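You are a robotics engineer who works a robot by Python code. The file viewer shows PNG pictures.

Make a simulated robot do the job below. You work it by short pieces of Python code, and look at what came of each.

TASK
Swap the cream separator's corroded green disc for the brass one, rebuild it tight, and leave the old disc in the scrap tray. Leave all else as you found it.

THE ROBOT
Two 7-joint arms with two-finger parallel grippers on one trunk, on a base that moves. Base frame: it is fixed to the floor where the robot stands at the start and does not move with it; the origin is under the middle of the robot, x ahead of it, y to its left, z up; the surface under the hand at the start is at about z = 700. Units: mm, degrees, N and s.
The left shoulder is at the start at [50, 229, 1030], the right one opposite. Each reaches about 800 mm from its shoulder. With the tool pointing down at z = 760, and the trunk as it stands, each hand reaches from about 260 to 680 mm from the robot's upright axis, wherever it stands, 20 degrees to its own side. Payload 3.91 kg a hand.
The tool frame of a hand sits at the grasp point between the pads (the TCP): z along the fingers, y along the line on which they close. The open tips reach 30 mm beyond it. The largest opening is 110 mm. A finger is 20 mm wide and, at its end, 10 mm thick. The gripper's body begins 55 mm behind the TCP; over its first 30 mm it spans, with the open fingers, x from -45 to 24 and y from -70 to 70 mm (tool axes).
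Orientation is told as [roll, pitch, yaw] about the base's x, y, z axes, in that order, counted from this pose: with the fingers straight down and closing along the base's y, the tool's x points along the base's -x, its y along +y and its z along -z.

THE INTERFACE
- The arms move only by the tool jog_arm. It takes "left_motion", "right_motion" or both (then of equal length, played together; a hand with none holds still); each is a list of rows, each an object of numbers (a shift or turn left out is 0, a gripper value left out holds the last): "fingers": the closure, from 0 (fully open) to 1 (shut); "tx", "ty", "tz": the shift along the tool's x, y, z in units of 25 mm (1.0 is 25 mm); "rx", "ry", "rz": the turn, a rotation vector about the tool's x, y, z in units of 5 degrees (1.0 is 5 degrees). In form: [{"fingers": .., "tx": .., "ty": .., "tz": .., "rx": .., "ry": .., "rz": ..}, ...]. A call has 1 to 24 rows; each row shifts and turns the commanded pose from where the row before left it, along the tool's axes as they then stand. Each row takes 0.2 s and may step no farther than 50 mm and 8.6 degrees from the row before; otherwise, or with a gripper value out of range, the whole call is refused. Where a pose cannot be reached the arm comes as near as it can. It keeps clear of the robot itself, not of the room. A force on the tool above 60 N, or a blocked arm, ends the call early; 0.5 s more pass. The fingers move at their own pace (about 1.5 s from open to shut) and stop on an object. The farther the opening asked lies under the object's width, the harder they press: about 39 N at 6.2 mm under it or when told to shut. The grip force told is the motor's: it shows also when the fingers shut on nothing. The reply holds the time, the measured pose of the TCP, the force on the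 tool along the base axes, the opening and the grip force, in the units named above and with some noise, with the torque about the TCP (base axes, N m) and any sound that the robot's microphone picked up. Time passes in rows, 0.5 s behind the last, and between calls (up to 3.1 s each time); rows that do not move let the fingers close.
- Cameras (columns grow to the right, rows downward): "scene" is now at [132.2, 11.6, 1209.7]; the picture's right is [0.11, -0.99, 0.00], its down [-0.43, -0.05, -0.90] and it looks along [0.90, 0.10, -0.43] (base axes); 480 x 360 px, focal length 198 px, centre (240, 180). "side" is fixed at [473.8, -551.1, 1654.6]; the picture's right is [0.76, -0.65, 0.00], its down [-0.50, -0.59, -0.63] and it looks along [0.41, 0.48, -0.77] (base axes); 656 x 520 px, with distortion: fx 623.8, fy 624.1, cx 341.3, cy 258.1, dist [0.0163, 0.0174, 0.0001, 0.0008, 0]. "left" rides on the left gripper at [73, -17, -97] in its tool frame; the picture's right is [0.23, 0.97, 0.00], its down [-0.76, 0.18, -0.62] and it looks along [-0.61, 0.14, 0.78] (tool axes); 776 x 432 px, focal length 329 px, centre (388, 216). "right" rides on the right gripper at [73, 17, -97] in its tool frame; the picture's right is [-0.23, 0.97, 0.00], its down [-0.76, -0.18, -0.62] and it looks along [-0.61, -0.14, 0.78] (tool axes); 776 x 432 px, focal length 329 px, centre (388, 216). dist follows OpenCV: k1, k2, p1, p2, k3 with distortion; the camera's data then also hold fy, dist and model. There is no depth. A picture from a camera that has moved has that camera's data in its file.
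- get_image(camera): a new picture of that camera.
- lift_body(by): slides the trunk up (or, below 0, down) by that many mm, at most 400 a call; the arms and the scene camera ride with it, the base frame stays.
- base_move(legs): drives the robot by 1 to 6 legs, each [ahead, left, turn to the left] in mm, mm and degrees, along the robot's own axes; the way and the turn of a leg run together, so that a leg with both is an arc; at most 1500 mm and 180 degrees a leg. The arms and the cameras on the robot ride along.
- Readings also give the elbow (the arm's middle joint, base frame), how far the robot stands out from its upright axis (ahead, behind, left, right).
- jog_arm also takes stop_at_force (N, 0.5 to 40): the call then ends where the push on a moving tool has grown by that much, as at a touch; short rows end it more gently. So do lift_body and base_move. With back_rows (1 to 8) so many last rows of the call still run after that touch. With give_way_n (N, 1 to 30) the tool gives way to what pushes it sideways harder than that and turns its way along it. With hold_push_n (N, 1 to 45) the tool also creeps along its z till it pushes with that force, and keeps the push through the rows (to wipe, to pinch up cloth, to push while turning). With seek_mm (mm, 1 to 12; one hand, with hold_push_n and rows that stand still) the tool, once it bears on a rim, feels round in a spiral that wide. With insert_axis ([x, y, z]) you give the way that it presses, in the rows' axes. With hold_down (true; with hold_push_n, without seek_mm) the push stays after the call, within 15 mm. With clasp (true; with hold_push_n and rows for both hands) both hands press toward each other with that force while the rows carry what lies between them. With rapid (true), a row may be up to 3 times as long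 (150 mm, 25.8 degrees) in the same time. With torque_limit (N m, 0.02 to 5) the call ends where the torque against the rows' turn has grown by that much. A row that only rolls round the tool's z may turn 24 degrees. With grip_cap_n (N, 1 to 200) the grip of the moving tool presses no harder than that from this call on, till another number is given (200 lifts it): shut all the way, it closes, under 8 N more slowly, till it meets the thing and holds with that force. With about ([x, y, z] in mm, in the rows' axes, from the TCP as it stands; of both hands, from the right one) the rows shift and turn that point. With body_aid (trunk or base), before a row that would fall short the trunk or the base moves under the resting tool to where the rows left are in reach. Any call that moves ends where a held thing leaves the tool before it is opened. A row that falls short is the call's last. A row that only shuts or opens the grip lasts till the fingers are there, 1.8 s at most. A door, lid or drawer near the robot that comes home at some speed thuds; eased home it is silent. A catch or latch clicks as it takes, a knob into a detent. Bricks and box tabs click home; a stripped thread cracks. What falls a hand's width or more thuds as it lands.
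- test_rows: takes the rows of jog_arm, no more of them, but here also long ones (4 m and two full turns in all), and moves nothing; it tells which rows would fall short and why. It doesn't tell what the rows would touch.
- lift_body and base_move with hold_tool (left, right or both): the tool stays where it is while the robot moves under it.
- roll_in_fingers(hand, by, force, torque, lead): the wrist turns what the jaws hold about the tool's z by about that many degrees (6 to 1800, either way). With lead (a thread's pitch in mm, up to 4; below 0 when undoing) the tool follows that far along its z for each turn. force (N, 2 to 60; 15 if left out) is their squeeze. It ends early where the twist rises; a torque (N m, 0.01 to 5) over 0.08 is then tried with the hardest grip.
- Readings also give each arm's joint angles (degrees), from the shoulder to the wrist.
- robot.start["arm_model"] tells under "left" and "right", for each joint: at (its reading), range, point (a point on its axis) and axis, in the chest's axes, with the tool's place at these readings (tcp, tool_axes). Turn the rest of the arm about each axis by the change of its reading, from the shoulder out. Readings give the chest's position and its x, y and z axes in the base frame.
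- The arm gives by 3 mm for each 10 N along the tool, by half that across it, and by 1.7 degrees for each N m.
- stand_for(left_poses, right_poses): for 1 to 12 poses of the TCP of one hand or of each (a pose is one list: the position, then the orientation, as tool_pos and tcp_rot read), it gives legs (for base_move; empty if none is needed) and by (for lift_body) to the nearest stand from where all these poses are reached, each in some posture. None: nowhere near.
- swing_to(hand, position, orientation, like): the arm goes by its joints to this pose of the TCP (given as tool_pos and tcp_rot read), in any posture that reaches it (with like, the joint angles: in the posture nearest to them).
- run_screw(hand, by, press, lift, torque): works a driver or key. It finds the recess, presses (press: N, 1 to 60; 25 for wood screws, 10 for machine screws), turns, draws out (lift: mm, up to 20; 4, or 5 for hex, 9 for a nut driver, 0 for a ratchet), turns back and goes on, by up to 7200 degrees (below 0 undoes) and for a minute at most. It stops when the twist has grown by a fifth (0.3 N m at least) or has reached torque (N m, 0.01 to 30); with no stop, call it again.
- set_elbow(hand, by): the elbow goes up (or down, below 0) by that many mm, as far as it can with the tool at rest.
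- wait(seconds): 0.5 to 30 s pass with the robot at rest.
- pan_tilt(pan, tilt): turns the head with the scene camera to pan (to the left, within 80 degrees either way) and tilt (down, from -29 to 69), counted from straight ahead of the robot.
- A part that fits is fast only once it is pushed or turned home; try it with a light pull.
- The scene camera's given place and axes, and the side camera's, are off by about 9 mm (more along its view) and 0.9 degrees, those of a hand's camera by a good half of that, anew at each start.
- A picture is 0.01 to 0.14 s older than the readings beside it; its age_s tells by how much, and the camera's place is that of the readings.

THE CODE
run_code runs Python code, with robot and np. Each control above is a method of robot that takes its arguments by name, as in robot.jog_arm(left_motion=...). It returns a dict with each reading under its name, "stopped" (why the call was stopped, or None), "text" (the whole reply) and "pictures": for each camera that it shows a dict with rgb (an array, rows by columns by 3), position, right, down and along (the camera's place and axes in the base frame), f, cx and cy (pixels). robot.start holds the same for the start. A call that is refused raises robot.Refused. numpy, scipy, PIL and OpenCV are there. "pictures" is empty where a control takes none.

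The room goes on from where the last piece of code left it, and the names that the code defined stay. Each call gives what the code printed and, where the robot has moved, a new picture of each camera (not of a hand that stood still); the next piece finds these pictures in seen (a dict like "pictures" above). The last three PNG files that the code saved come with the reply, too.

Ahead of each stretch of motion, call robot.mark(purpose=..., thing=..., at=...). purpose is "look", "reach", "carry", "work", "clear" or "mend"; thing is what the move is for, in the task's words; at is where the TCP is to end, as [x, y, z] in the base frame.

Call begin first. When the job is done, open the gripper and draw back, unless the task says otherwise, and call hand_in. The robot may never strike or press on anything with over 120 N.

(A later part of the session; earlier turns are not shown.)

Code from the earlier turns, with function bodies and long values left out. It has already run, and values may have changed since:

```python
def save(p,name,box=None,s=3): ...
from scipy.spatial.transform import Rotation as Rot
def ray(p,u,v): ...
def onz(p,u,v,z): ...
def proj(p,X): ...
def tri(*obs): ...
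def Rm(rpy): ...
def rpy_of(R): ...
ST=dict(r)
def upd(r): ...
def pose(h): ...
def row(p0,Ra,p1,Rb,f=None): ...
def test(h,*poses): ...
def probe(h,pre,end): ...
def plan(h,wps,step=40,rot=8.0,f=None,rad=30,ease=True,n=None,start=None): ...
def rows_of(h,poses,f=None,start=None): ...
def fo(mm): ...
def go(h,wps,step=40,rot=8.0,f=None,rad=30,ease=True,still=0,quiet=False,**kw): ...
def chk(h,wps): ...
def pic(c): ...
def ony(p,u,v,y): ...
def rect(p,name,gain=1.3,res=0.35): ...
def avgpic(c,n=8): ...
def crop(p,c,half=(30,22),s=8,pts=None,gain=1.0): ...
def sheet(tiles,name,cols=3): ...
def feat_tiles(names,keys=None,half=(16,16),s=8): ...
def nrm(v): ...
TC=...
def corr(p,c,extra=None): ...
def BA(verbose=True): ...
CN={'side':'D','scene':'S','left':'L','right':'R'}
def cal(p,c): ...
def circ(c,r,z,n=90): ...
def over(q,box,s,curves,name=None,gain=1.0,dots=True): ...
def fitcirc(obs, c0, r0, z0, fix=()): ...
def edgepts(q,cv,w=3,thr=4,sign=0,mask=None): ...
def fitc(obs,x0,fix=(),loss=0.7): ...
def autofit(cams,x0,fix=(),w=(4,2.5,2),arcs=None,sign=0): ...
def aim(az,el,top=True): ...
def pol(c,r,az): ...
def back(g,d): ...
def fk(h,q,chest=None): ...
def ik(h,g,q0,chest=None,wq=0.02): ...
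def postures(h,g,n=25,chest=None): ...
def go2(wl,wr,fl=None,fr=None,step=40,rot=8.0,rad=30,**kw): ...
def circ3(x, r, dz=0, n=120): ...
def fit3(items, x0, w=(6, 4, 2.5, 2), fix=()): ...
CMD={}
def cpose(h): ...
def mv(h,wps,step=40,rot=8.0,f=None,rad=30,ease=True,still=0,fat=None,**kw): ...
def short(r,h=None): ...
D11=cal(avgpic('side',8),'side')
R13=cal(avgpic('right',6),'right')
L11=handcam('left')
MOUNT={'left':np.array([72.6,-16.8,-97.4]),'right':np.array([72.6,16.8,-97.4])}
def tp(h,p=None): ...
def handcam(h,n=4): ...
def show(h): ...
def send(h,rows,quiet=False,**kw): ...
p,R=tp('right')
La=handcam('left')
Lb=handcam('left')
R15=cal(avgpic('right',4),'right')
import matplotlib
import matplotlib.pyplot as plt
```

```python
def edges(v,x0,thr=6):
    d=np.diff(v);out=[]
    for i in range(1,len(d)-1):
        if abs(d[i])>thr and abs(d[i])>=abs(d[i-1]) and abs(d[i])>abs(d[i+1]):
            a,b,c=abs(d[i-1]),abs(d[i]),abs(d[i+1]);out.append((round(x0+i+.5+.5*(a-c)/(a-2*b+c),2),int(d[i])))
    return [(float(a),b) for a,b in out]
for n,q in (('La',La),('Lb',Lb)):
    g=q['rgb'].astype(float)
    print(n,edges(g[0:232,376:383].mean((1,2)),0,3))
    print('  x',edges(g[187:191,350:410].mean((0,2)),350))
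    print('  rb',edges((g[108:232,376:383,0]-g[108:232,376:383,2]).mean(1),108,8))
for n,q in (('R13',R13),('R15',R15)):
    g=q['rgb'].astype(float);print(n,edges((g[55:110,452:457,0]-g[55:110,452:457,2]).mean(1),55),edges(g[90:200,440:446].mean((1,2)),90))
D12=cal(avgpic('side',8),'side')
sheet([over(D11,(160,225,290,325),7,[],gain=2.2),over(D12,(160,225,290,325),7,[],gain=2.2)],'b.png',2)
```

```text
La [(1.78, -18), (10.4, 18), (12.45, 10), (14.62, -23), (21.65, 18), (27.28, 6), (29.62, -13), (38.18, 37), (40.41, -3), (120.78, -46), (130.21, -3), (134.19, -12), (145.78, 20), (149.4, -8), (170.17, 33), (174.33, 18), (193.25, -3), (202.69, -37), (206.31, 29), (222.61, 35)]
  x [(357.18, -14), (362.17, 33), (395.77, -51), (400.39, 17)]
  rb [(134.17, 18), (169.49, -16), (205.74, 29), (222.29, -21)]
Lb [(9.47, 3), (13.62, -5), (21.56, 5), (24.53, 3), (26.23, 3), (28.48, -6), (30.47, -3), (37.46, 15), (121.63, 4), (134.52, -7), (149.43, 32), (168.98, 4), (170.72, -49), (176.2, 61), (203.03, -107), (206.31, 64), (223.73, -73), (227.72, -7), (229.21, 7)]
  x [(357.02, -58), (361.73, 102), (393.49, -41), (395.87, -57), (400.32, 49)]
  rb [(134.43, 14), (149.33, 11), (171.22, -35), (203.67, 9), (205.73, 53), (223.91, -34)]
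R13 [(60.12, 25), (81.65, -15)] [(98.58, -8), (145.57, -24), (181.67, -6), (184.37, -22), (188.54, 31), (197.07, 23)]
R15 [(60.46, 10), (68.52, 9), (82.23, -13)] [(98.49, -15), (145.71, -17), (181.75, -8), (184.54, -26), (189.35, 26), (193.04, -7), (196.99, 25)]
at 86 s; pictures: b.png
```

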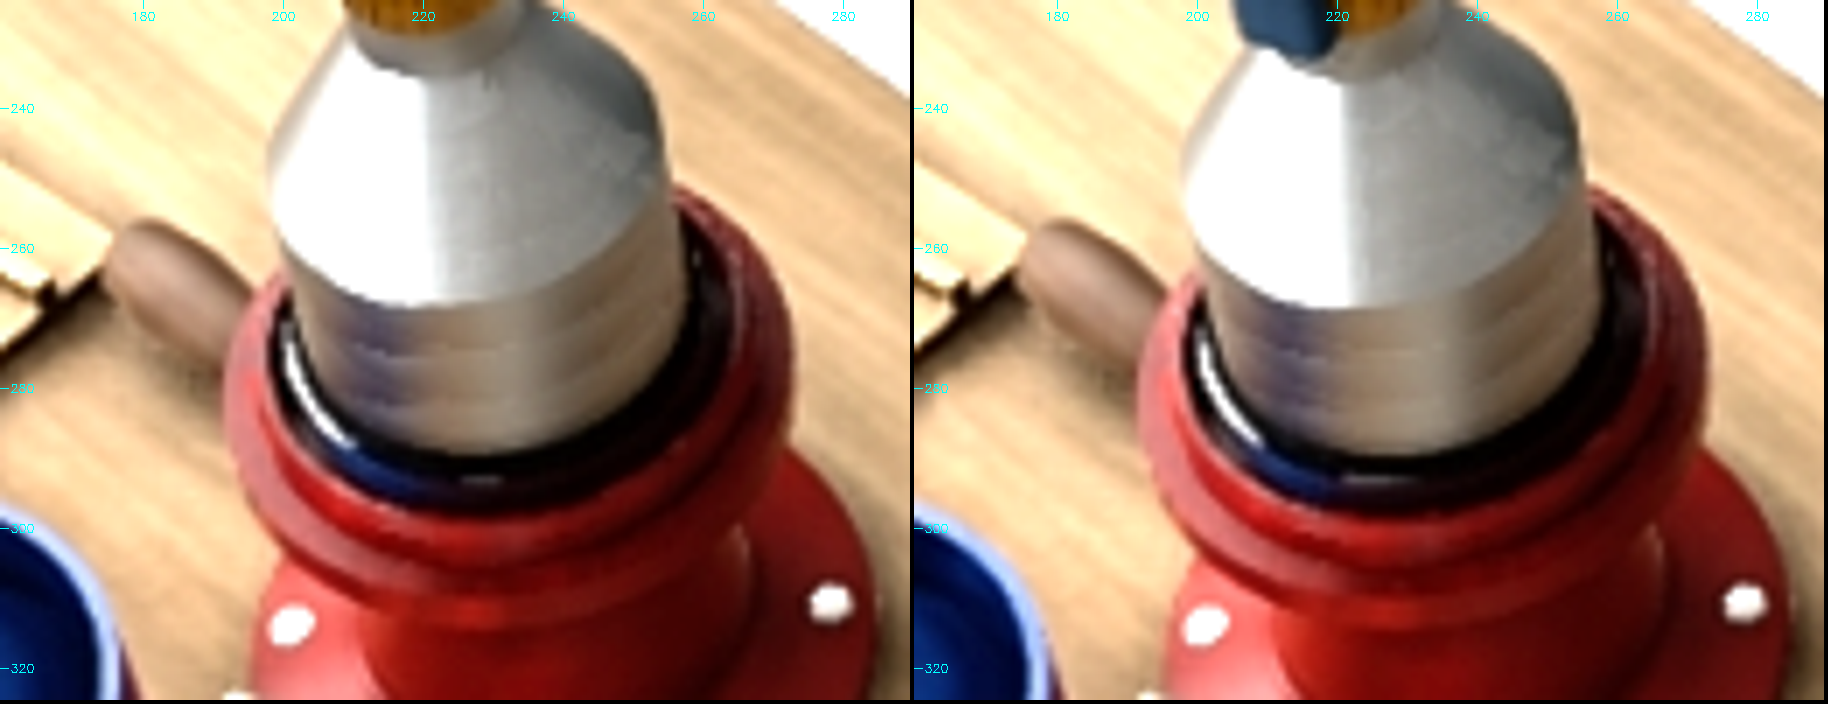

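```python
SPC=np.array([763.2,62.0])
def hold_pose(phi,el,z=874,back_=15):
    o=aim(phi,el);zz=Rm(o)[:,2]
    return list(np.array([*SPC,z])-back_*zz)+o
CMD['right']=tp('right')
def chk(h,wps):
    p,Ra=cpose(h);rows=[]
    for q in wps:
        Rb=Rm(q[3:6]) if len(q)>=6 else Ra
        rows.append(row(p,Ra,q[:3],Rb));p,Ra=np.array(q[:3],float),Rb
    print(robot.test_rows(**{h+'_motion':rows})['text'][:330])
for phi,el in ((15,-20),(20,-20),(25,-20),(20,-25)):
    H=hold_pose(phi,el);pre=back(H,95)
    print(phi,el,np.array(H[:3]),np.array(pre[:3]))
    chk('right',[[570,-30,980]+aim(30,-22),pre,H])
print('discs')
up=[[570,-30,1030]+aim(30,-40),[763,62,1050]+aim(28,-74),[763,62,965]+aim(28,-74),[763,62,1050]+aim(28,-74),[540,-60,1040]+aim(20,-74),[510,-280,900]+aim(0,-74),[520,-280,765]+aim(0,-74),[510,-280,900]+aim(0,-74)]
chk('right',up)
for az_,el in ((50,-74),(60,-60),(75,-55)):
    chk('right',up+[[461,198,860]+aim(az_,el),[461,198,765]+aim(az_,el)])
```

```text
15 -20 [749.6  58.4 879.1] [663.4  35.2 911.6]
every row is in reach
20 -20 [750.   57.2 879.1] [666.1  26.6 911.6]
every row is in reach
25 -20 [750.4  56.  879.1] [669.5  18.3 911.6]
every row is in reach
20 -25 [750.4  57.4 880.3] [669.5  27.9 920.5]
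every row is in reach
discs
right hand would fall short: row 2, 3, 4, 5 (row 2: the arm would meet the other arm; short by 75.0 mm and 12.0 degrees; another posture of the arm reaches the last pose; with body_aid the robot looks for a place from which the rows are in reach)
right hand would fall short: row 2, 3, 4, 5 (row 2: the arm would meet the other arm; short by 75.0 mm and 12.0 degrees; another posture of the arm reaches the last pose; with body_aid the robot looks for a place from which the rows are in reach)
right hand would fall short: row 2, 3, 4, 5 (row 2: the arm would meet the other arm; short by 75.0 mm and 12.0 degrees; another posture of the arm reaches the last pose; with body_aid the robot looks for a place from which the rows are in reach)
right hand would fall short: row 2, 3, 4, 5 (row 2: the arm would meet the other arm; short by 75.0 mm and 12.0 degrees; another posture of the arm reaches the last pose; with body_aid the robot looks for a place from which the rows are in reach)
at 86 s; pictures: scene, side
```

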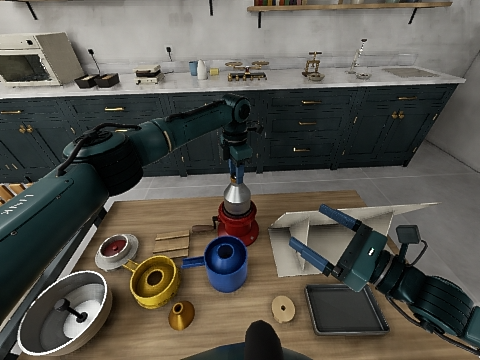

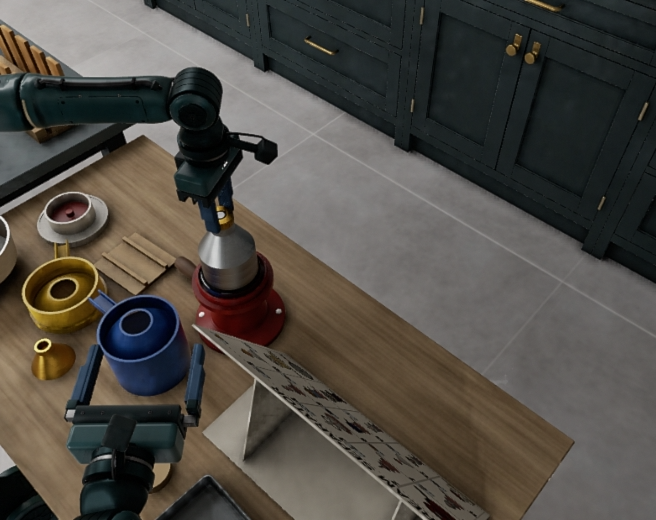

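```python
CT=np.array([628,-78,963.]);CB=np.array([775,-60,700.]);ce=np.array([.124,-.992,0])
CHP=np.array([CT+(CB-CT)*a+ce*b for a in np.linspace(0,1,30) for b in np.linspace(0,430,44)]+[np.array([592,-140,702])*(1-a)+np.array([660,-130,900])*a for a in np.linspace(0,1,20)])
BLP=np.vstack([circ([590,85],64,810),circ([590,85],26,826)])
def boxd(Pl,lo,hi): return np.linalg.norm(np.maximum(np.maximum(np.array(lo)-Pl,Pl-np.array(hi)),0),axis=1).min()
def segd(Pw,a,b):
    t=np.clip((Pw-a)@(b-a)/((b-a)@(b-a)),0,1);return np.linalg.norm(Pw-a-t[:,None]*(b-a),axis=1).min()
def clear(h,wps,PT,op=110,every=2,**kw):
    q=np.array(ST[h+'_joint angles']);sg=1 if h=='right' else -1
    for p,R in plan(h,wps,start=cpose(h),**kw)[::-1][::every][::-1]:
        q,e=ik(h,list(p)+list(rpy_of(R)),q);pts=fk(h,q)[2];Pl=(PT-p)@R
        print(p,'fing %.0f body %.0f cam %.0f wrist %.0f fore %.0f'%(boxd(Pl,[-13,-op/2-20,-55],[13,op/2+20,30]),boxd(Pl,[-45,-72,-135],[30,72,-55]),boxd(Pl,[50,sg*17-25,-145],[112,sg*17+25,-80]),segd(PT,p-135*R[:,2],p-195*R[:,2])-52,segd(PT,pts[5],pts[3])-45),q,round(e,1))
H=hold_pose(12,-20);pre=back(H,90)
wp=[[560,10,990]+aim(20,-15),pre,H]
chk('right',wp)
clear('right',wp,CHP);print();clear('right',wp,BLP)
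```

```text
every row is in reach
[ 541.4 -114.6 1012.9] fing 41 body 89 cam 161 wrist 151 fore 199 [  -5.8   53.4  -26.7  135.4 -161.4    8.8   24.1] 0.0
[ 551.4  -47.6 1000.6] fing 25 body 97 cam 154 wrist 150 fore 206 [ -15.9    2.6  -21.1  137.2 -164.    42.3  -16.1] 0.1
[570.4  10.3 982.4] fing 27 body 90 cam 139 wrist 142 fore 185 [ -24.1  -23.   -20.8  126.6 -164.    35.3  -42.5] 32.5
[629.7  30.6 937.7] fing 30 body 38 cam 84 wrist 93 fore 124 [ -12.5  -23.   -16.3  109.7 -164.    28.2  -38.9] 43.0
[695.2  47.6 899.3] fing 37 body 37 cam 70 wrist 64 fore 70 [   1.   -23.   -12.    90.6 -164.    21.5  -35.7] 47.3
[749.4  59.1 879.1] fing 57 body 39 cam 74 wrist 58 fore 39 [  13.1  -23.    -8.7   73.9 -164.    16.2  -33.7] 43.6

[ 541.4 -114.6 1012.9] fing 209 body 235 cam 330 wrist 285 fore 336 [  -5.8   53.4  -26.7  135.4 -161.4    8.8   24.1] 0.0
[ 551.4  -47.6 1000.6] fing 167 body 186 cam 284 wrist 232 fore 282 [ -15.9    2.6  -21.1  137.2 -164.    42.3  -16.1] 0.1
[570.4  10.3 982.4] fing 136 body 150 cam 245 wrist 189 fore 223 [ -24.1  -23.   -20.8  126.6 -164.    35.3  -42.5] 32.5
[629.7  30.6 937.7] fing 93 body 88 cam 188 wrist 127 fore 153 [ -12.5  -23.   -16.3  109.7 -164.    28.2  -38.9] 43.0
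[695.2  47.6 899.3] fing 80 body 50 cam 152 wrist 74 fore 93 [   1.   -23.   -12.    90.6 -164.    21.5  -35.7] 47.3
[749.4  59.1 879.1] fing 82 body 48 cam 148 wrist 54 fore 65 [  13.1  -23.    -8.7   73.9 -164.    16.2  -33.7] 43.6
at 86 s; pictures: scene, side
```

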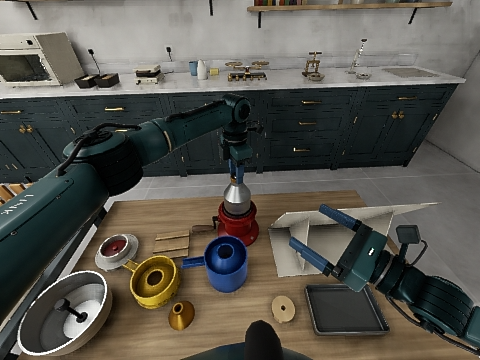

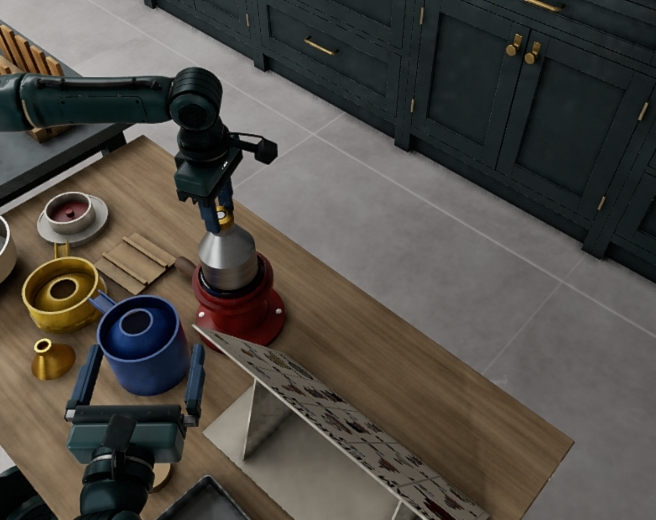

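```python
def send2(a,b,**kw):
    st={h:cpose(h) for h in('left','right')}
    r=upd(robot.jog_arm(left_motion=a,right_motion=b,**kw))
    for h,rows in(('left',a),('right',b)):
        p,R=st[h]
        for w in rows:
            p=p+R@np.array([w.get('tx',0),w.get('ty',0),w.get('tz',0)])*25
            R=R@Rot.from_rotvec(np.array([w.get('rx',0),w.get('ry',0),w.get('rz',0)])*5.,degrees=True).as_matrix()
        CMD[h]=tp(h) if r['stopped'] else (p,R)
    short(r);show('left');show('right');return r
def rr(h,wps,n=None,f=None,**kw):
    st=cpose(h);return rows_of(h,plan(h,wps,start=st,n=n,**kw),f,start=st)
wp=[[545,0,1000]+aim(22,-14),list(back(H,125))]
chk('right',wp+[H])
a=[{'fingers':fo(47),'tz':0.6/25},{'tx':0}]+[{'rz':315/14/5} for i in range(14)]
b=rr('right',wp,n=16,rad=40)
robot.mark(purpose='reach',thing='drum hood, to hold it',at=wp[-1][:3])
r=send2(a,b)
```

```text
every row is in reach
t=90.5 stopped=None
 left pos [761.4  60.4 992.6] rot [ -0.2   0.1 164.9] F [ 0.4 -0.1 -0.5] T [0.01, 0.02, 0.02] open 46.5 grip 0.0 q [  89.2    5.1  -90.8   44.6   89.8  -88.8 -155.5]
 right pos [635.3  35.5 920.8] rot [   0.4   70.2 -167.8] F [0.3 0.  0.8] T [-0.02, 0.0, 0.01] open 110.2 grip 0.1 q [  33.5   14.3  -72.   106.1  -27.2  -71.1 -110.5]
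  true [763.2  60.3 993. ] [ -0.2   0.1 165.1] cmd [763.1  62.3 992.4] [  0.   -0.1 165.2]
  true [635.9  35.4 920.5] [   0.2   70.1 -167.8] cmd [634.5  34.6 921.9] [  -0.   70. -168.]
at 91 s; pictures: scene, right, left, side
```

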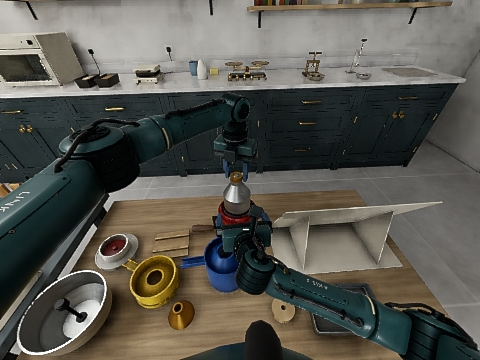

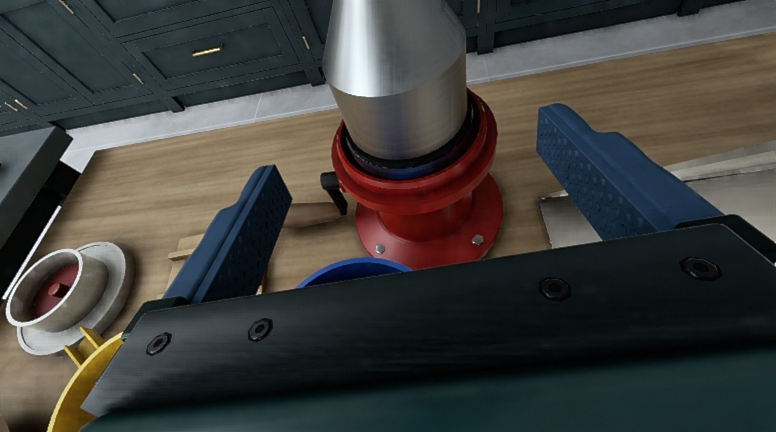

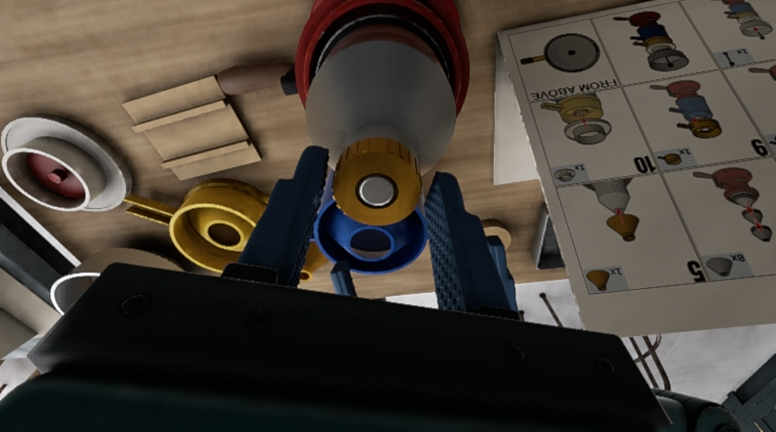

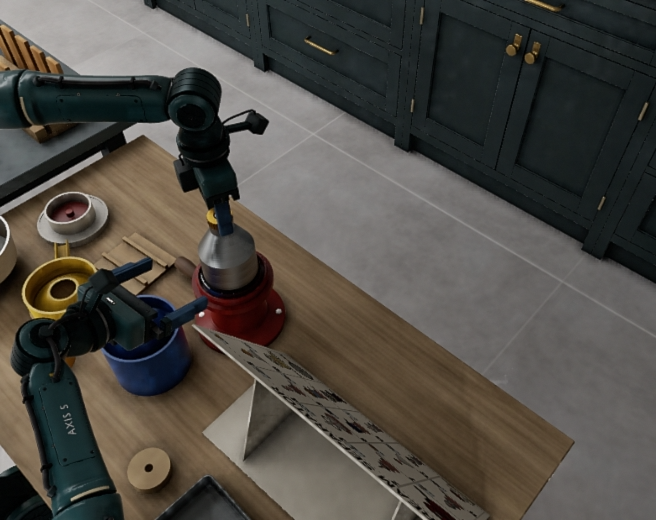

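```python
R16=handcam('right');L12=handcam('left')
a=autofit([R16],[*SPC,45,898],w=(5,3,2),arcs=[(110,275)],fix=(2,));print('shoulder',a)
b=autofit([R16],[*SPC,45,843],w=(5,3,2),arcs=[(115,270)],fix=(2,));print('bottom',b)
print(autofit([R16,R13,D11],[*SPC,45,898],w=(3,2),arcs=[(110,275),(140,300),(170,320)]))
print('nut',autofit([L12],[763,61.3,18.8,973],fix=(2,),w=(6,3,2)))
cs=[circ(a[0][:2],45,a[0][3]),circ(b[0][:2],45,b[0][3]),circ(SPC,51,837),circ(SPC,58,828),circ(SPC,68,819)]
sheet([over(R16,(310,40,520,230),4.4,cs,gain=1.5),over(R16,(310,40,520,230),4.4,[],gain=2.5)],'a.png',2)
```

```text
shoulder (array([761.5,  61.5,  45. , 898.8]), 0.22, 51)
bottom (array([761.7,  61.6,  45. , 844.7]), 0.23, 52)
(array([761.5,  61.4,  45.1, 899. ]), 0.45, 142)
nut (array([762.4,  61.1,  18.8, 974.2]), 0.32, 104)
at 91 s; pictures: a.png
```

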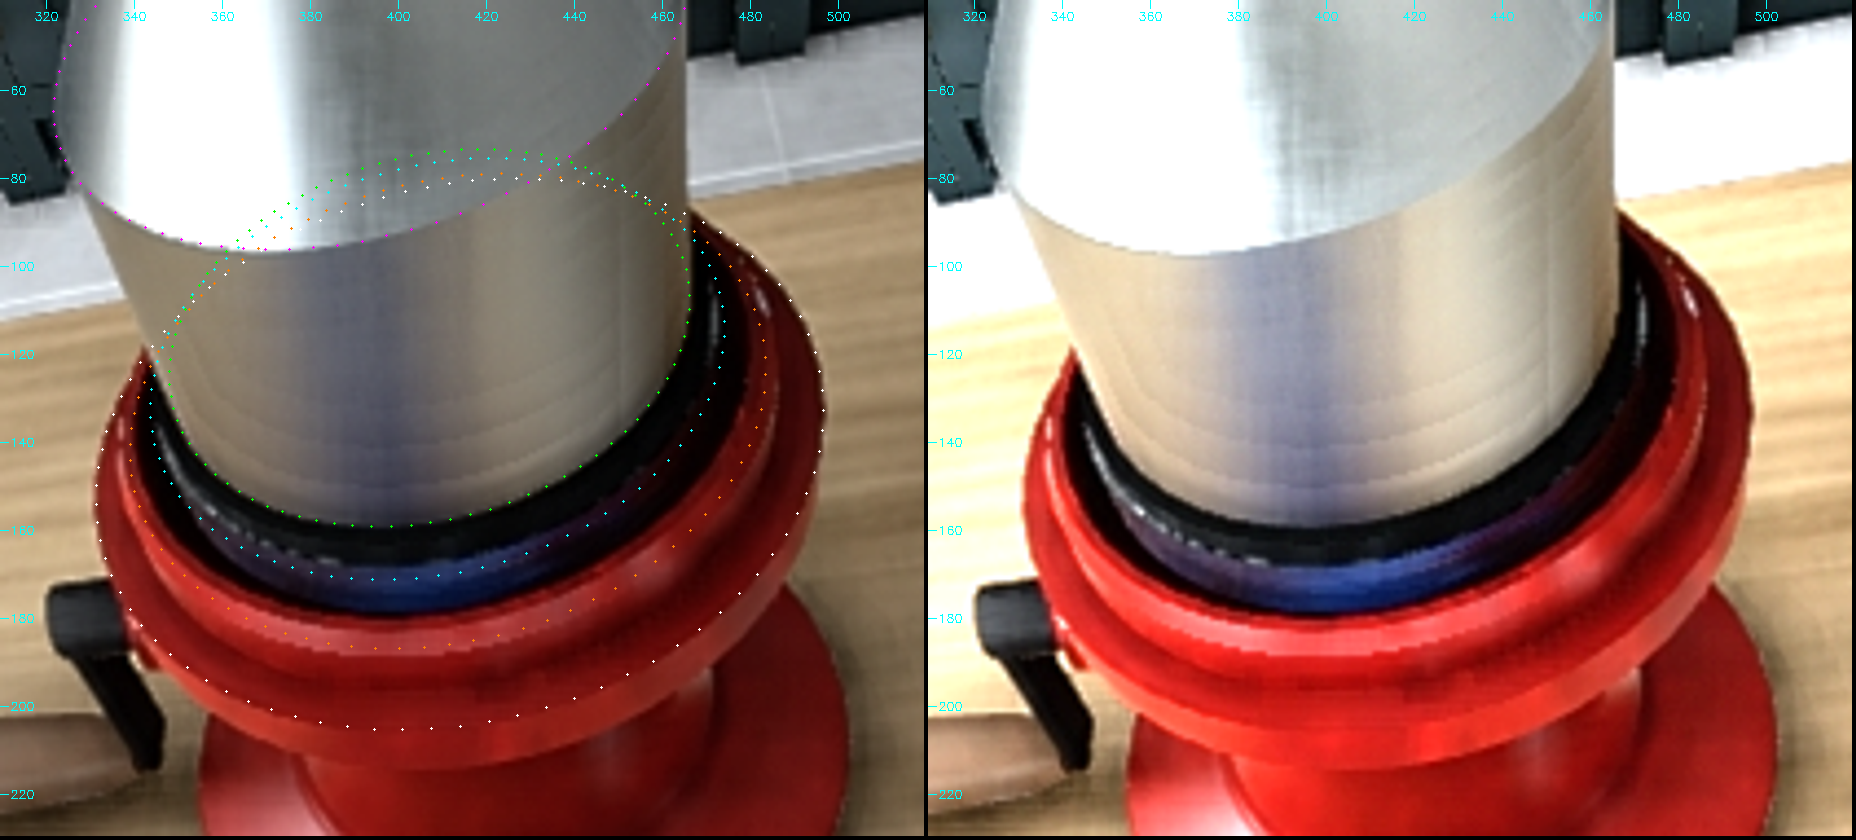

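```python
SPC=np.array([762.0,61.5]);H=hold_pose(12,-20)
CMD['right']=tp('right')
robot.mark(purpose='reach',thing='drum hood, to hold it',at=H[:3])
r=mv('right',[H],step=22)
R17=handcam('right');print('bottom',autofit([R17],[*SPC,45,844.7],w=(5,3,2),arcs=[(125,260)],fix=(2,3)))
```

```text
t=92.4 stopped=None
 right pos [748.7  59.9 879.4] rot [   0.3   70.2 -167.7] F [0.1 0.1 0.2] T [-0.01, -0.02, 0.0] open 110.2 grip 0.0 q [  41.5    4.1  -69.7   73.4  -26.4  -51.1 -103.7]
  true [748.   59.  880.5] [  -0.3   70.3 -168.3] cmd [748.2  58.6 879.1] [  -0.   70. -168.]
bottom (array([762.1,  61.2,  45. , 844.7]), 0.31, 9)
at 92 s; pictures: scene, right, side
```

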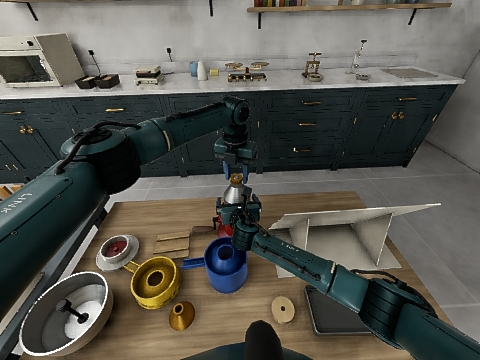

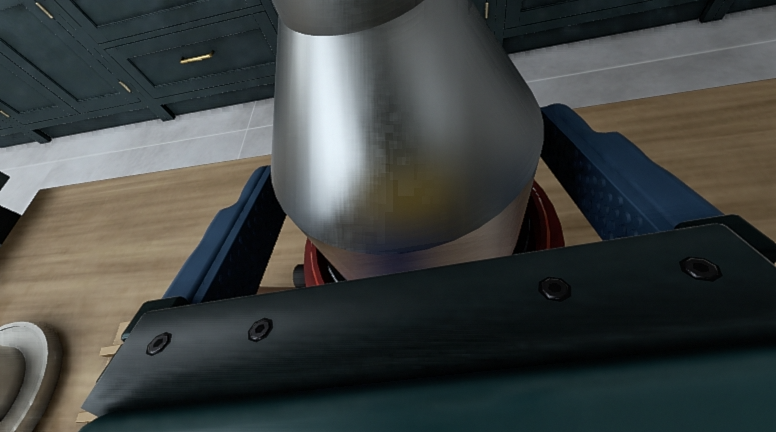

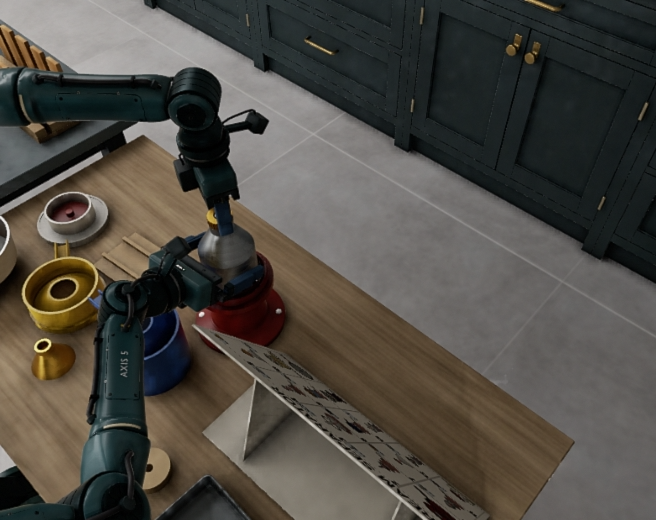

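```python
def wrow(h,d,f=None):
    p,R=cpose(h);return row(p,R,p+np.array(d,float),R,f)
robot.mark(purpose='work',thing='drum hood, to hold it',at=H[:3])
r=send('right',[{'fingers':1.0}])
r=send('right',[wrow('right',[0,0,-2.5]),{'tx':0},{'tx':0}])
L13=handcam('left');a=autofit([L13],[762.5,61.3,18.8,974],fix=(2,),w=(6,3,2));print('nut',a);show('left')
```

```text
t=93.5 stopped=None
 right pos [748.3  59.7 878.7] rot [   0.4   70.2 -167.9] F [ 1.7 -1.8  0.2] T [0.02, 0.02, -0.02] open 90.1 grip 38.6 q [  41.5    4.1  -69.7   73.3  -26.5  -51.2 -103.6]
  true [747.8  57.8 880.8] [   0.1   70.3 -168. ] cmd [748.2  58.6 879.1] [  -0.   70. -168.]
t=94.2 stopped=None
 right pos [748.2  59.8 878.7] rot [   0.5   70.2 -167.7] F [ 1.8 -2.6  4.3] T [-0.08, 0.08, -0.05] open 90.1 grip 38.4 q [  41.4    4.   -69.6   73.2  -26.6  -51.1 -103.5]
  true [747.8  57.9 880.7] [   0.2   70.3 -168. ] cmd [748.2  58.6 876.6] [  -0.   70. -168.]
nut (array([762.3,  61.7,  18.8, 974.3]), 0.3, 106)
  true [763.   59.9 993.3] [ -0.2   0.1 165.1] cmd [763.1  62.3 992.4] [  0.   -0.1 165.2]
at 94 s; pictures: scene, right, side
```

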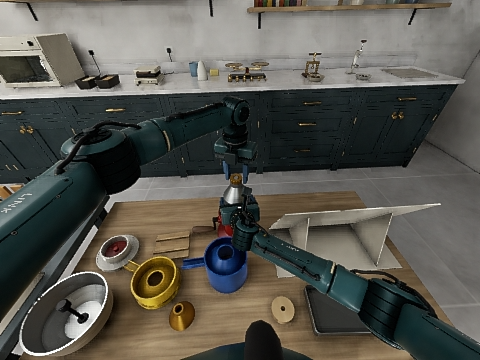

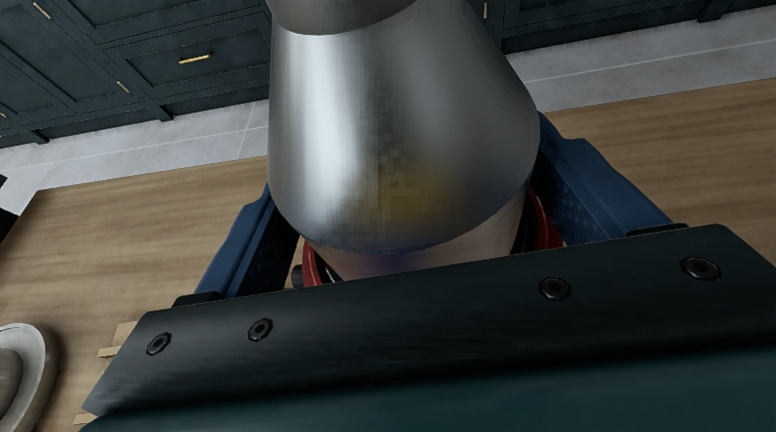

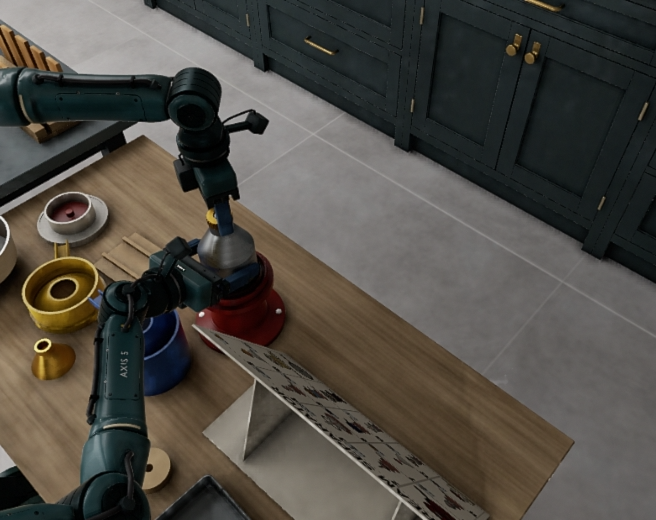

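```python
robot.mark(purpose='work',thing='drum nut',at=[762.4,61.7,992.8])
CMD['left']=tp('left')
r=send2([wrow('left',[-0.6,1.7,-0.6]),{'fingers':1.0},{'tx':0},{'tx':0},{'tx':0}],[wrow('right',[0,-0.4,-3.5]),{'tx':0},{'tx':0},{'tx':0},{'tx':0}])
La=handcam('left')
r=send('left',[{'rz':-0.3} for i in range(10)],torque_limit=0.7);short(r,'right')
```

```text
t=95.5 stopped=None
 left pos [761.   61.1 992.2] rot [ -0.3   0.2 165. ] F [1.2 0.7 1.9] T [0.02, -0.03, -0.02] open 36.4 grip 39.3 q [  88.4    5.5  -91.    45.2   89.3  -88.1 -155.1]
 right pos [748.   59.8 878.7] rot [   0.5   70.5 -167.6] F [ 1.3 -4.1  7.7] T [-0.07, 0.09, -0.02] open 90.1 grip 38.6 q [  41.4    4.   -69.7   73.   -27.1  -51.  -103.3]
  true [761.1  61.7 992.7] [ -0.4   0.2 165.1] cmd [762.4  61.6 992.7] [ -0.2   0.1 165.1]
  true [748.7  57.7 879.9] [   0.4   70.4 -167.8] cmd [748.2  58.2 873.1] [  -0.   70. -168.]
t=97.8 stopped=None
 left pos [761.3  63.2 992. ] rot [  0.1   0.1 179.8] F [ 0.4 -3.6  0. ] T [0.02, -0.09, -0.01] open 36.4 grip 38.7 q [  88.1    5.6  -90.    45.1   88.7  -88.4 -140.7]
  true [761.9  63.7 992.2] [ -0.    0.1 179.8] cmd [762.4  61.6 992.7] [  -0.2    0.1 -179.9]
t=97.8 stopped=None
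 right pos [748.   60.2 878.8] rot [   1.3   70.5 -166.8] F [ 1.6 -0.9  9.4] T [-0.17, 0.09, 0.05] open 90.1 grip 39.1 q [  41.5    4.   -69.8   73.   -27.   -50.8 -103.5]
at 98 s; pictures: scene, left, side
```

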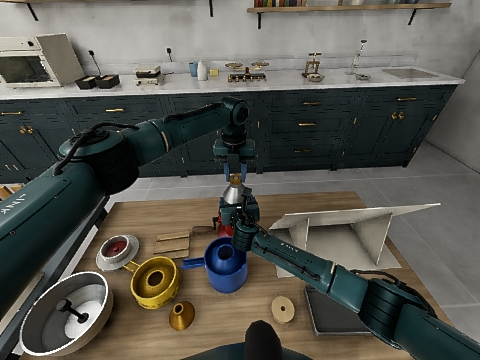

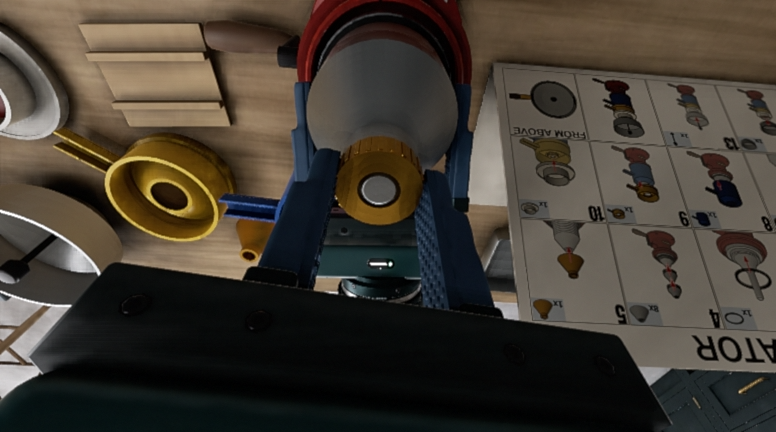

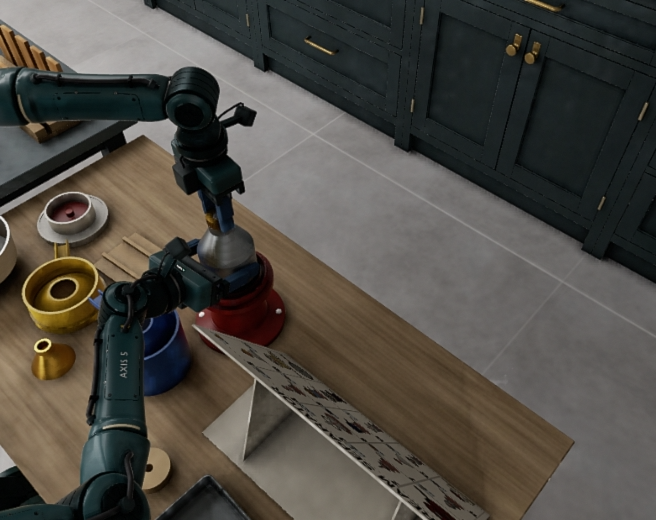

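```python
def prof(q,n):
    g=q['rgb'].astype(float)
    print(n,edges(g[108:232,376:383].mean((1,2)),108,4));print('  rb',edges((g[108:232,376:383,0]-g[108:232,376:383,2]).mean(1),108,8))
r=send('left',[{'rz':-300/14/5,'tz':-1.7/14/25} for i in range(14)]+[{'tx':0},{'tx':0}],torque_limit=0.7);short(r,'right')
Lb=handcam('left');prof(La,'before');prof(Lb,'after')
sheet([over(La,(320,110,440,240),6,[],gain=1.5),over(Lb,(320,110,440,240),6,[],gain=1.5)],'a.png',2)
```

```text
t=101.0 stopped=None
 left pos [761.7  63.1 993.4] rot [ -0.4   0.2 120.1] F [ 2.3 -3.7  0.9] T [-0.06, -0.07, -0.04] open 36.2 grip 39.2 q [ 87.9   6.1 -89.2  46.1  87.9 -88.6 160.2]
  true [761.3  65.  994.6] [ -0.2   0.2 120.3] cmd [762.3  61.6 994.4] [ -0.2  -0.1 120.1]
t=101.0 stopped=None
 right pos [749.7  59.6 880.7] rot [   1.3   70.6 -166.8] F [ 0.9 -0.9 10.2] T [-0.13, -0.07, 0.03] open 90.1 grip 39.0 q [  41.4    4.   -70.    72.8  -27.5  -50.8 -102.9]
before [(135.68, -8), (147.65, -6), (149.56, 7), (171.64, -20), (175.66, 30), (204.11, -99), (207.37, 37), (224.44, -31)]
  rb [(135.58, 17), (171.98, -15), (206.77, 37), (224.41, -33)]
after [(133.54, -18), (135.44, 12), (150.75, 26), (171.75, -46), (174.2, 62), (196.62, -9), (201.1, -91), (207.33, 66), (224.62, -68), (228.94, -6)]
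  rb [(135.26, 14), (150.29, 12), (172.29, -33), (206.71, 49), (224.85, -32), (229.7, 9)]
at 101 s; pictures: scene, left, side, a.png
```

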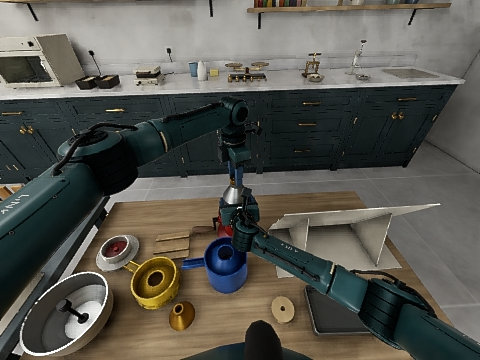

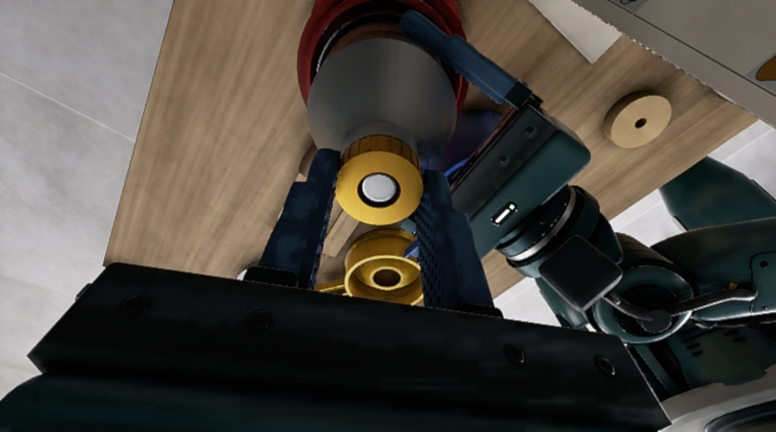

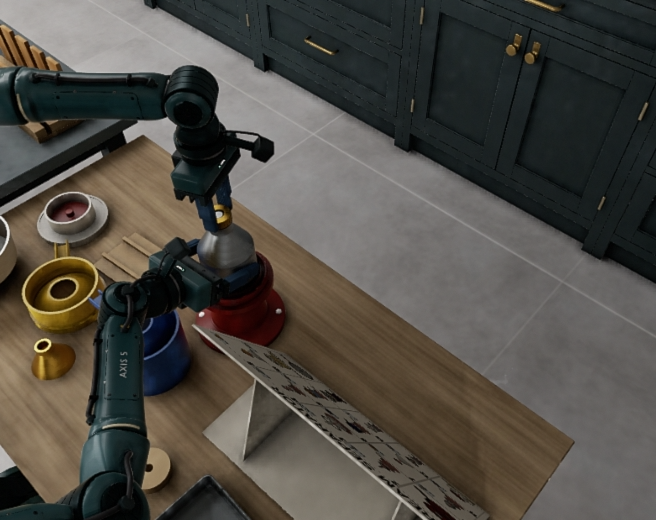

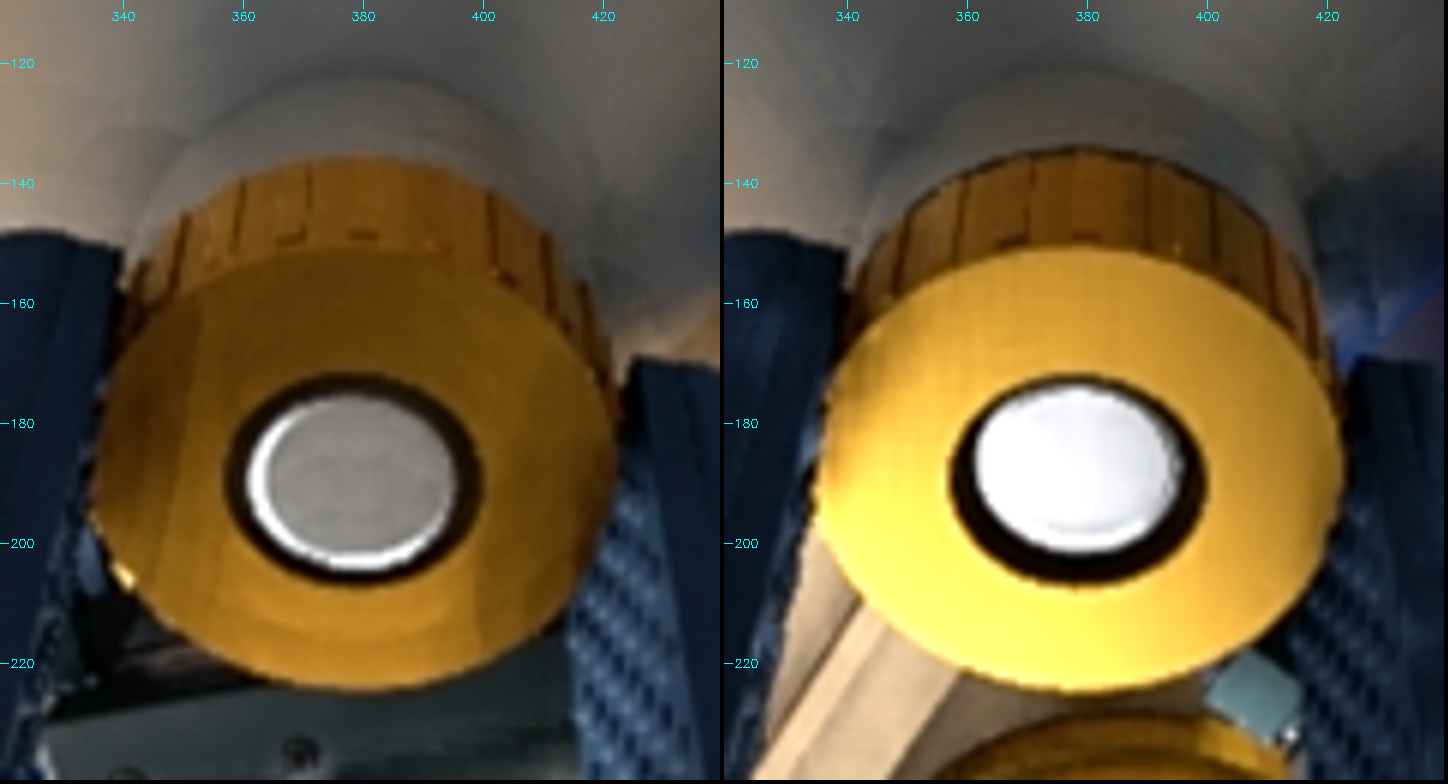

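```python
TURN=315
def unstroke(pull=1.2,first=0.):
    global TURN
    send('left',[{'fingers':fo(46)}]+[{'rz':320/14/5,'tz':(pull-first)/14/25} for i in range(14)]+[{'fingers':1.0}],quiet=True)
    r=send('left',[{'rz':-320/14/5,'tz':-(2.5*320/360+pull)/14/25} for i in range(14)]+[{'tx':0},{'tx':0}],torque_limit=0.7)
    TURN+=320;q=handcam('left');prof(q,TURN);return r,q
r,Lc=unstroke(1.2,1.7);short(r,'right')
over(Lc,(320,110,440,240),6,[],'a.png',gain=1.3)
```

```text
t=109.3 stopped=None
 left pos [761.6  64.2 996.3] rot [ -0.2   0.  120.1] F [ 1.1  1.1 -0.9] T [-0.01, -0.15, 0.06] open 36.7 grip 38.7 q [ 87.9   5.8 -88.3  45.5  87.4 -89.6 159.7]
  true [762.5  64.5 996.7] [ -0.2   0.1 120.2] cmd [762.3  61.6 998.4] [ -0.2  -0.1 120.1]
635 [(130.57, -24), (132.61, 15), (148.49, 28), (170.53, 50), (192.22, -17), (196.83, -35), (206.21, 68), (223.57, -64), (226.79, -5), (228.67, 6)]
  rb [(132.88, 14), (148.48, 10), (169.68, -35), (205.69, 48), (223.67, -32)]
t=109.3 stopped=None
 right pos [749.8  59.7 880.5] rot [   0.4   70.5 -167.6] F [ 2.8 -2.3 10. ] T [-0.06, -0.01, 0.02] open 90.1 grip 39.0 q [  41.7    4.2  -70.    73.4  -26.6  -51.  -103.2]
at 109 s; pictures: scene, side, a.png
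```

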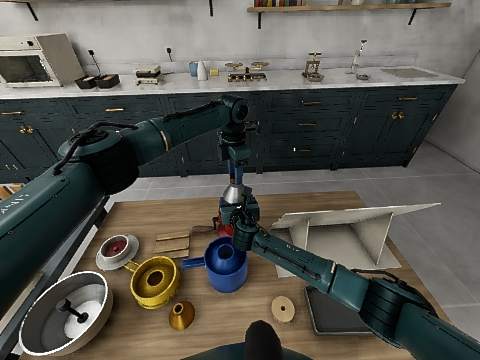

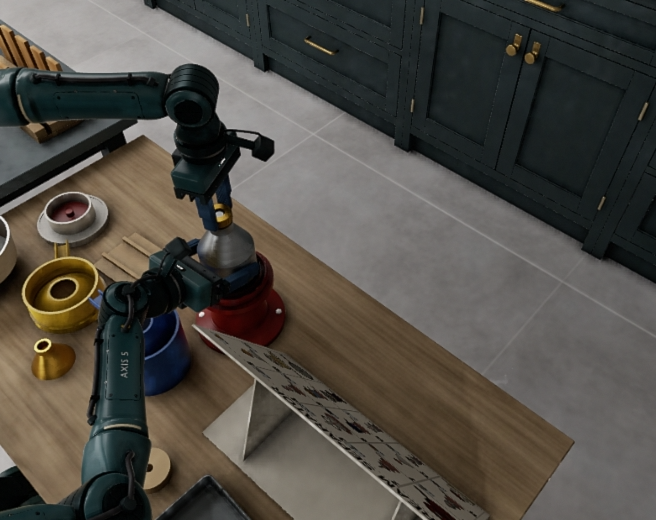

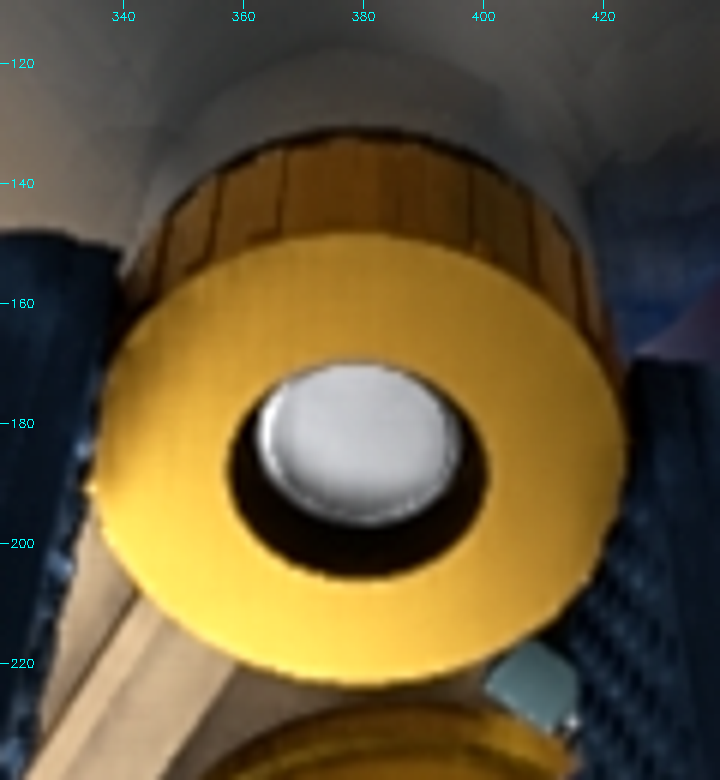

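```python
r=send('left',[{'tz':-1.5/25},{'tz':-1.5/25},{'tx':0},{'tx':0}]);q=handcam('left');prof(q,'pull')
```

```text
t=110.2 stopped=None
 left pos [761.8  64.3 996.3] rot [ -0.1  -0.1 120. ] F [ -1.3   0.4 -11.6] T [0.0, -0.03, -0.01] open 36.7 grip 38.3 q [ 88.    5.7 -88.2  45.3  87.4 -89.7 159.6]
  true [762.7  64.5 996.8] [ -0.1   0.  120.1] cmd [ 762.3   61.6 1001.4] [ -0.2  -0.1 120.1]
pull [(130.58, -28), (132.62, 18), (148.51, 30), (170.53, 52), (192.25, -18), (196.87, -39), (206.21, 71), (220.54, 4), (223.55, -68), (228.61, 7)]
  rb [(132.8, 17), (148.52, 11), (169.68, -36), (205.7, 49), (223.63, -33), (227.81, 8)]
at 110 s; pictures: scene, side
```

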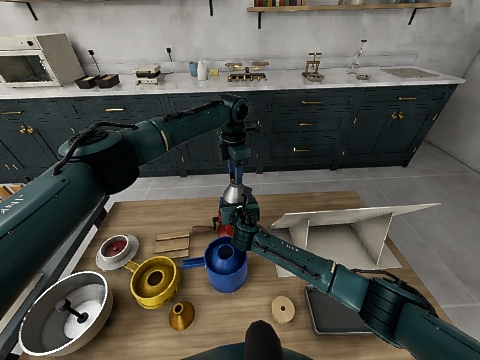

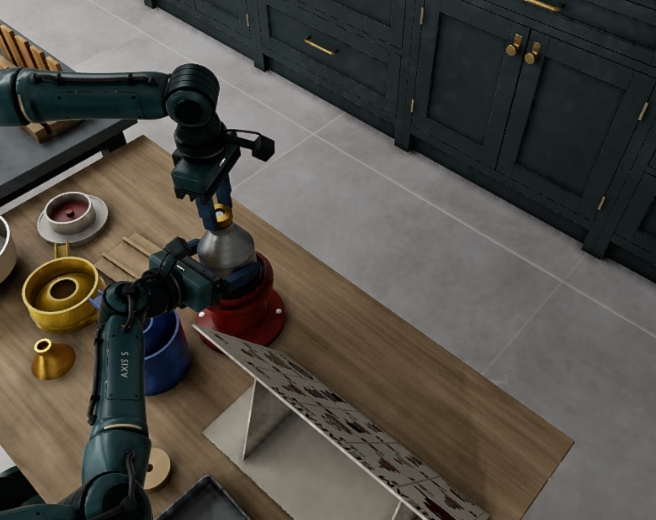

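```python
def unstroke(relax,pull=2.0):
    global TURN
    send('left',[{'tz':relax/25},{'fingers':fo(46)}]+[{'rz':320/14/5} for i in range(14)]+[{'fingers':1.0}],quiet=True)
    r=send('left',[{'rz':-320/14/5,'tz':-(2.5*320/360+pull)/14/25} for i in range(14)]+[{'tx':0},{'tx':0}],torque_limit=0.7)
    TURN+=320;q=handcam('left');prof(q,TURN);return r,q
r,Lc=unstroke(4.8,2.2);short(r,'right')
over(Lc,(320,110,440,240),6,[],'a.png',gain=1.3)
```

```text
t=118.4 stopped=None
 left pos [761.   64.1 997.7] rot [ -0.2   0.1 120.3] F [ 1.1 -2.6 -2.9] T [-0.03, -0.18, -0.01] open 37.1 grip 38.9 q [ 88.2   5.9 -88.7  45.6  87.8 -89.3 160.1]
  true [763.7  63.2 998. ] [ -0.2   0.1 120.5] cmd [ 762.3   61.6 1001. ] [ -0.2  -0.1 120.1]
955 [(131.52, -23), (136.01, 13), (151.45, 32), (172.38, 28), (188.4, -19), (191.15, -10), (193.09, -8), (208.68, 62), (223.54, 5), (225.69, -79)]
  rb [(135.75, 14), (151.41, 11), (172.22, -36), (207.95, 37), (226.12, -27)]
t=118.4 stopped=None
 right pos [749.7  60.  880.6] rot [   1.    70.6 -167. ] F [ 1.4 -2.2  8.8] T [-0.18, -0.07, 0.03] open 90.1 grip 38.7 q [  41.5    4.1  -69.9   73.1  -27.2  -50.8 -103.2]
at 118 s; pictures: scene, side, a.png
```

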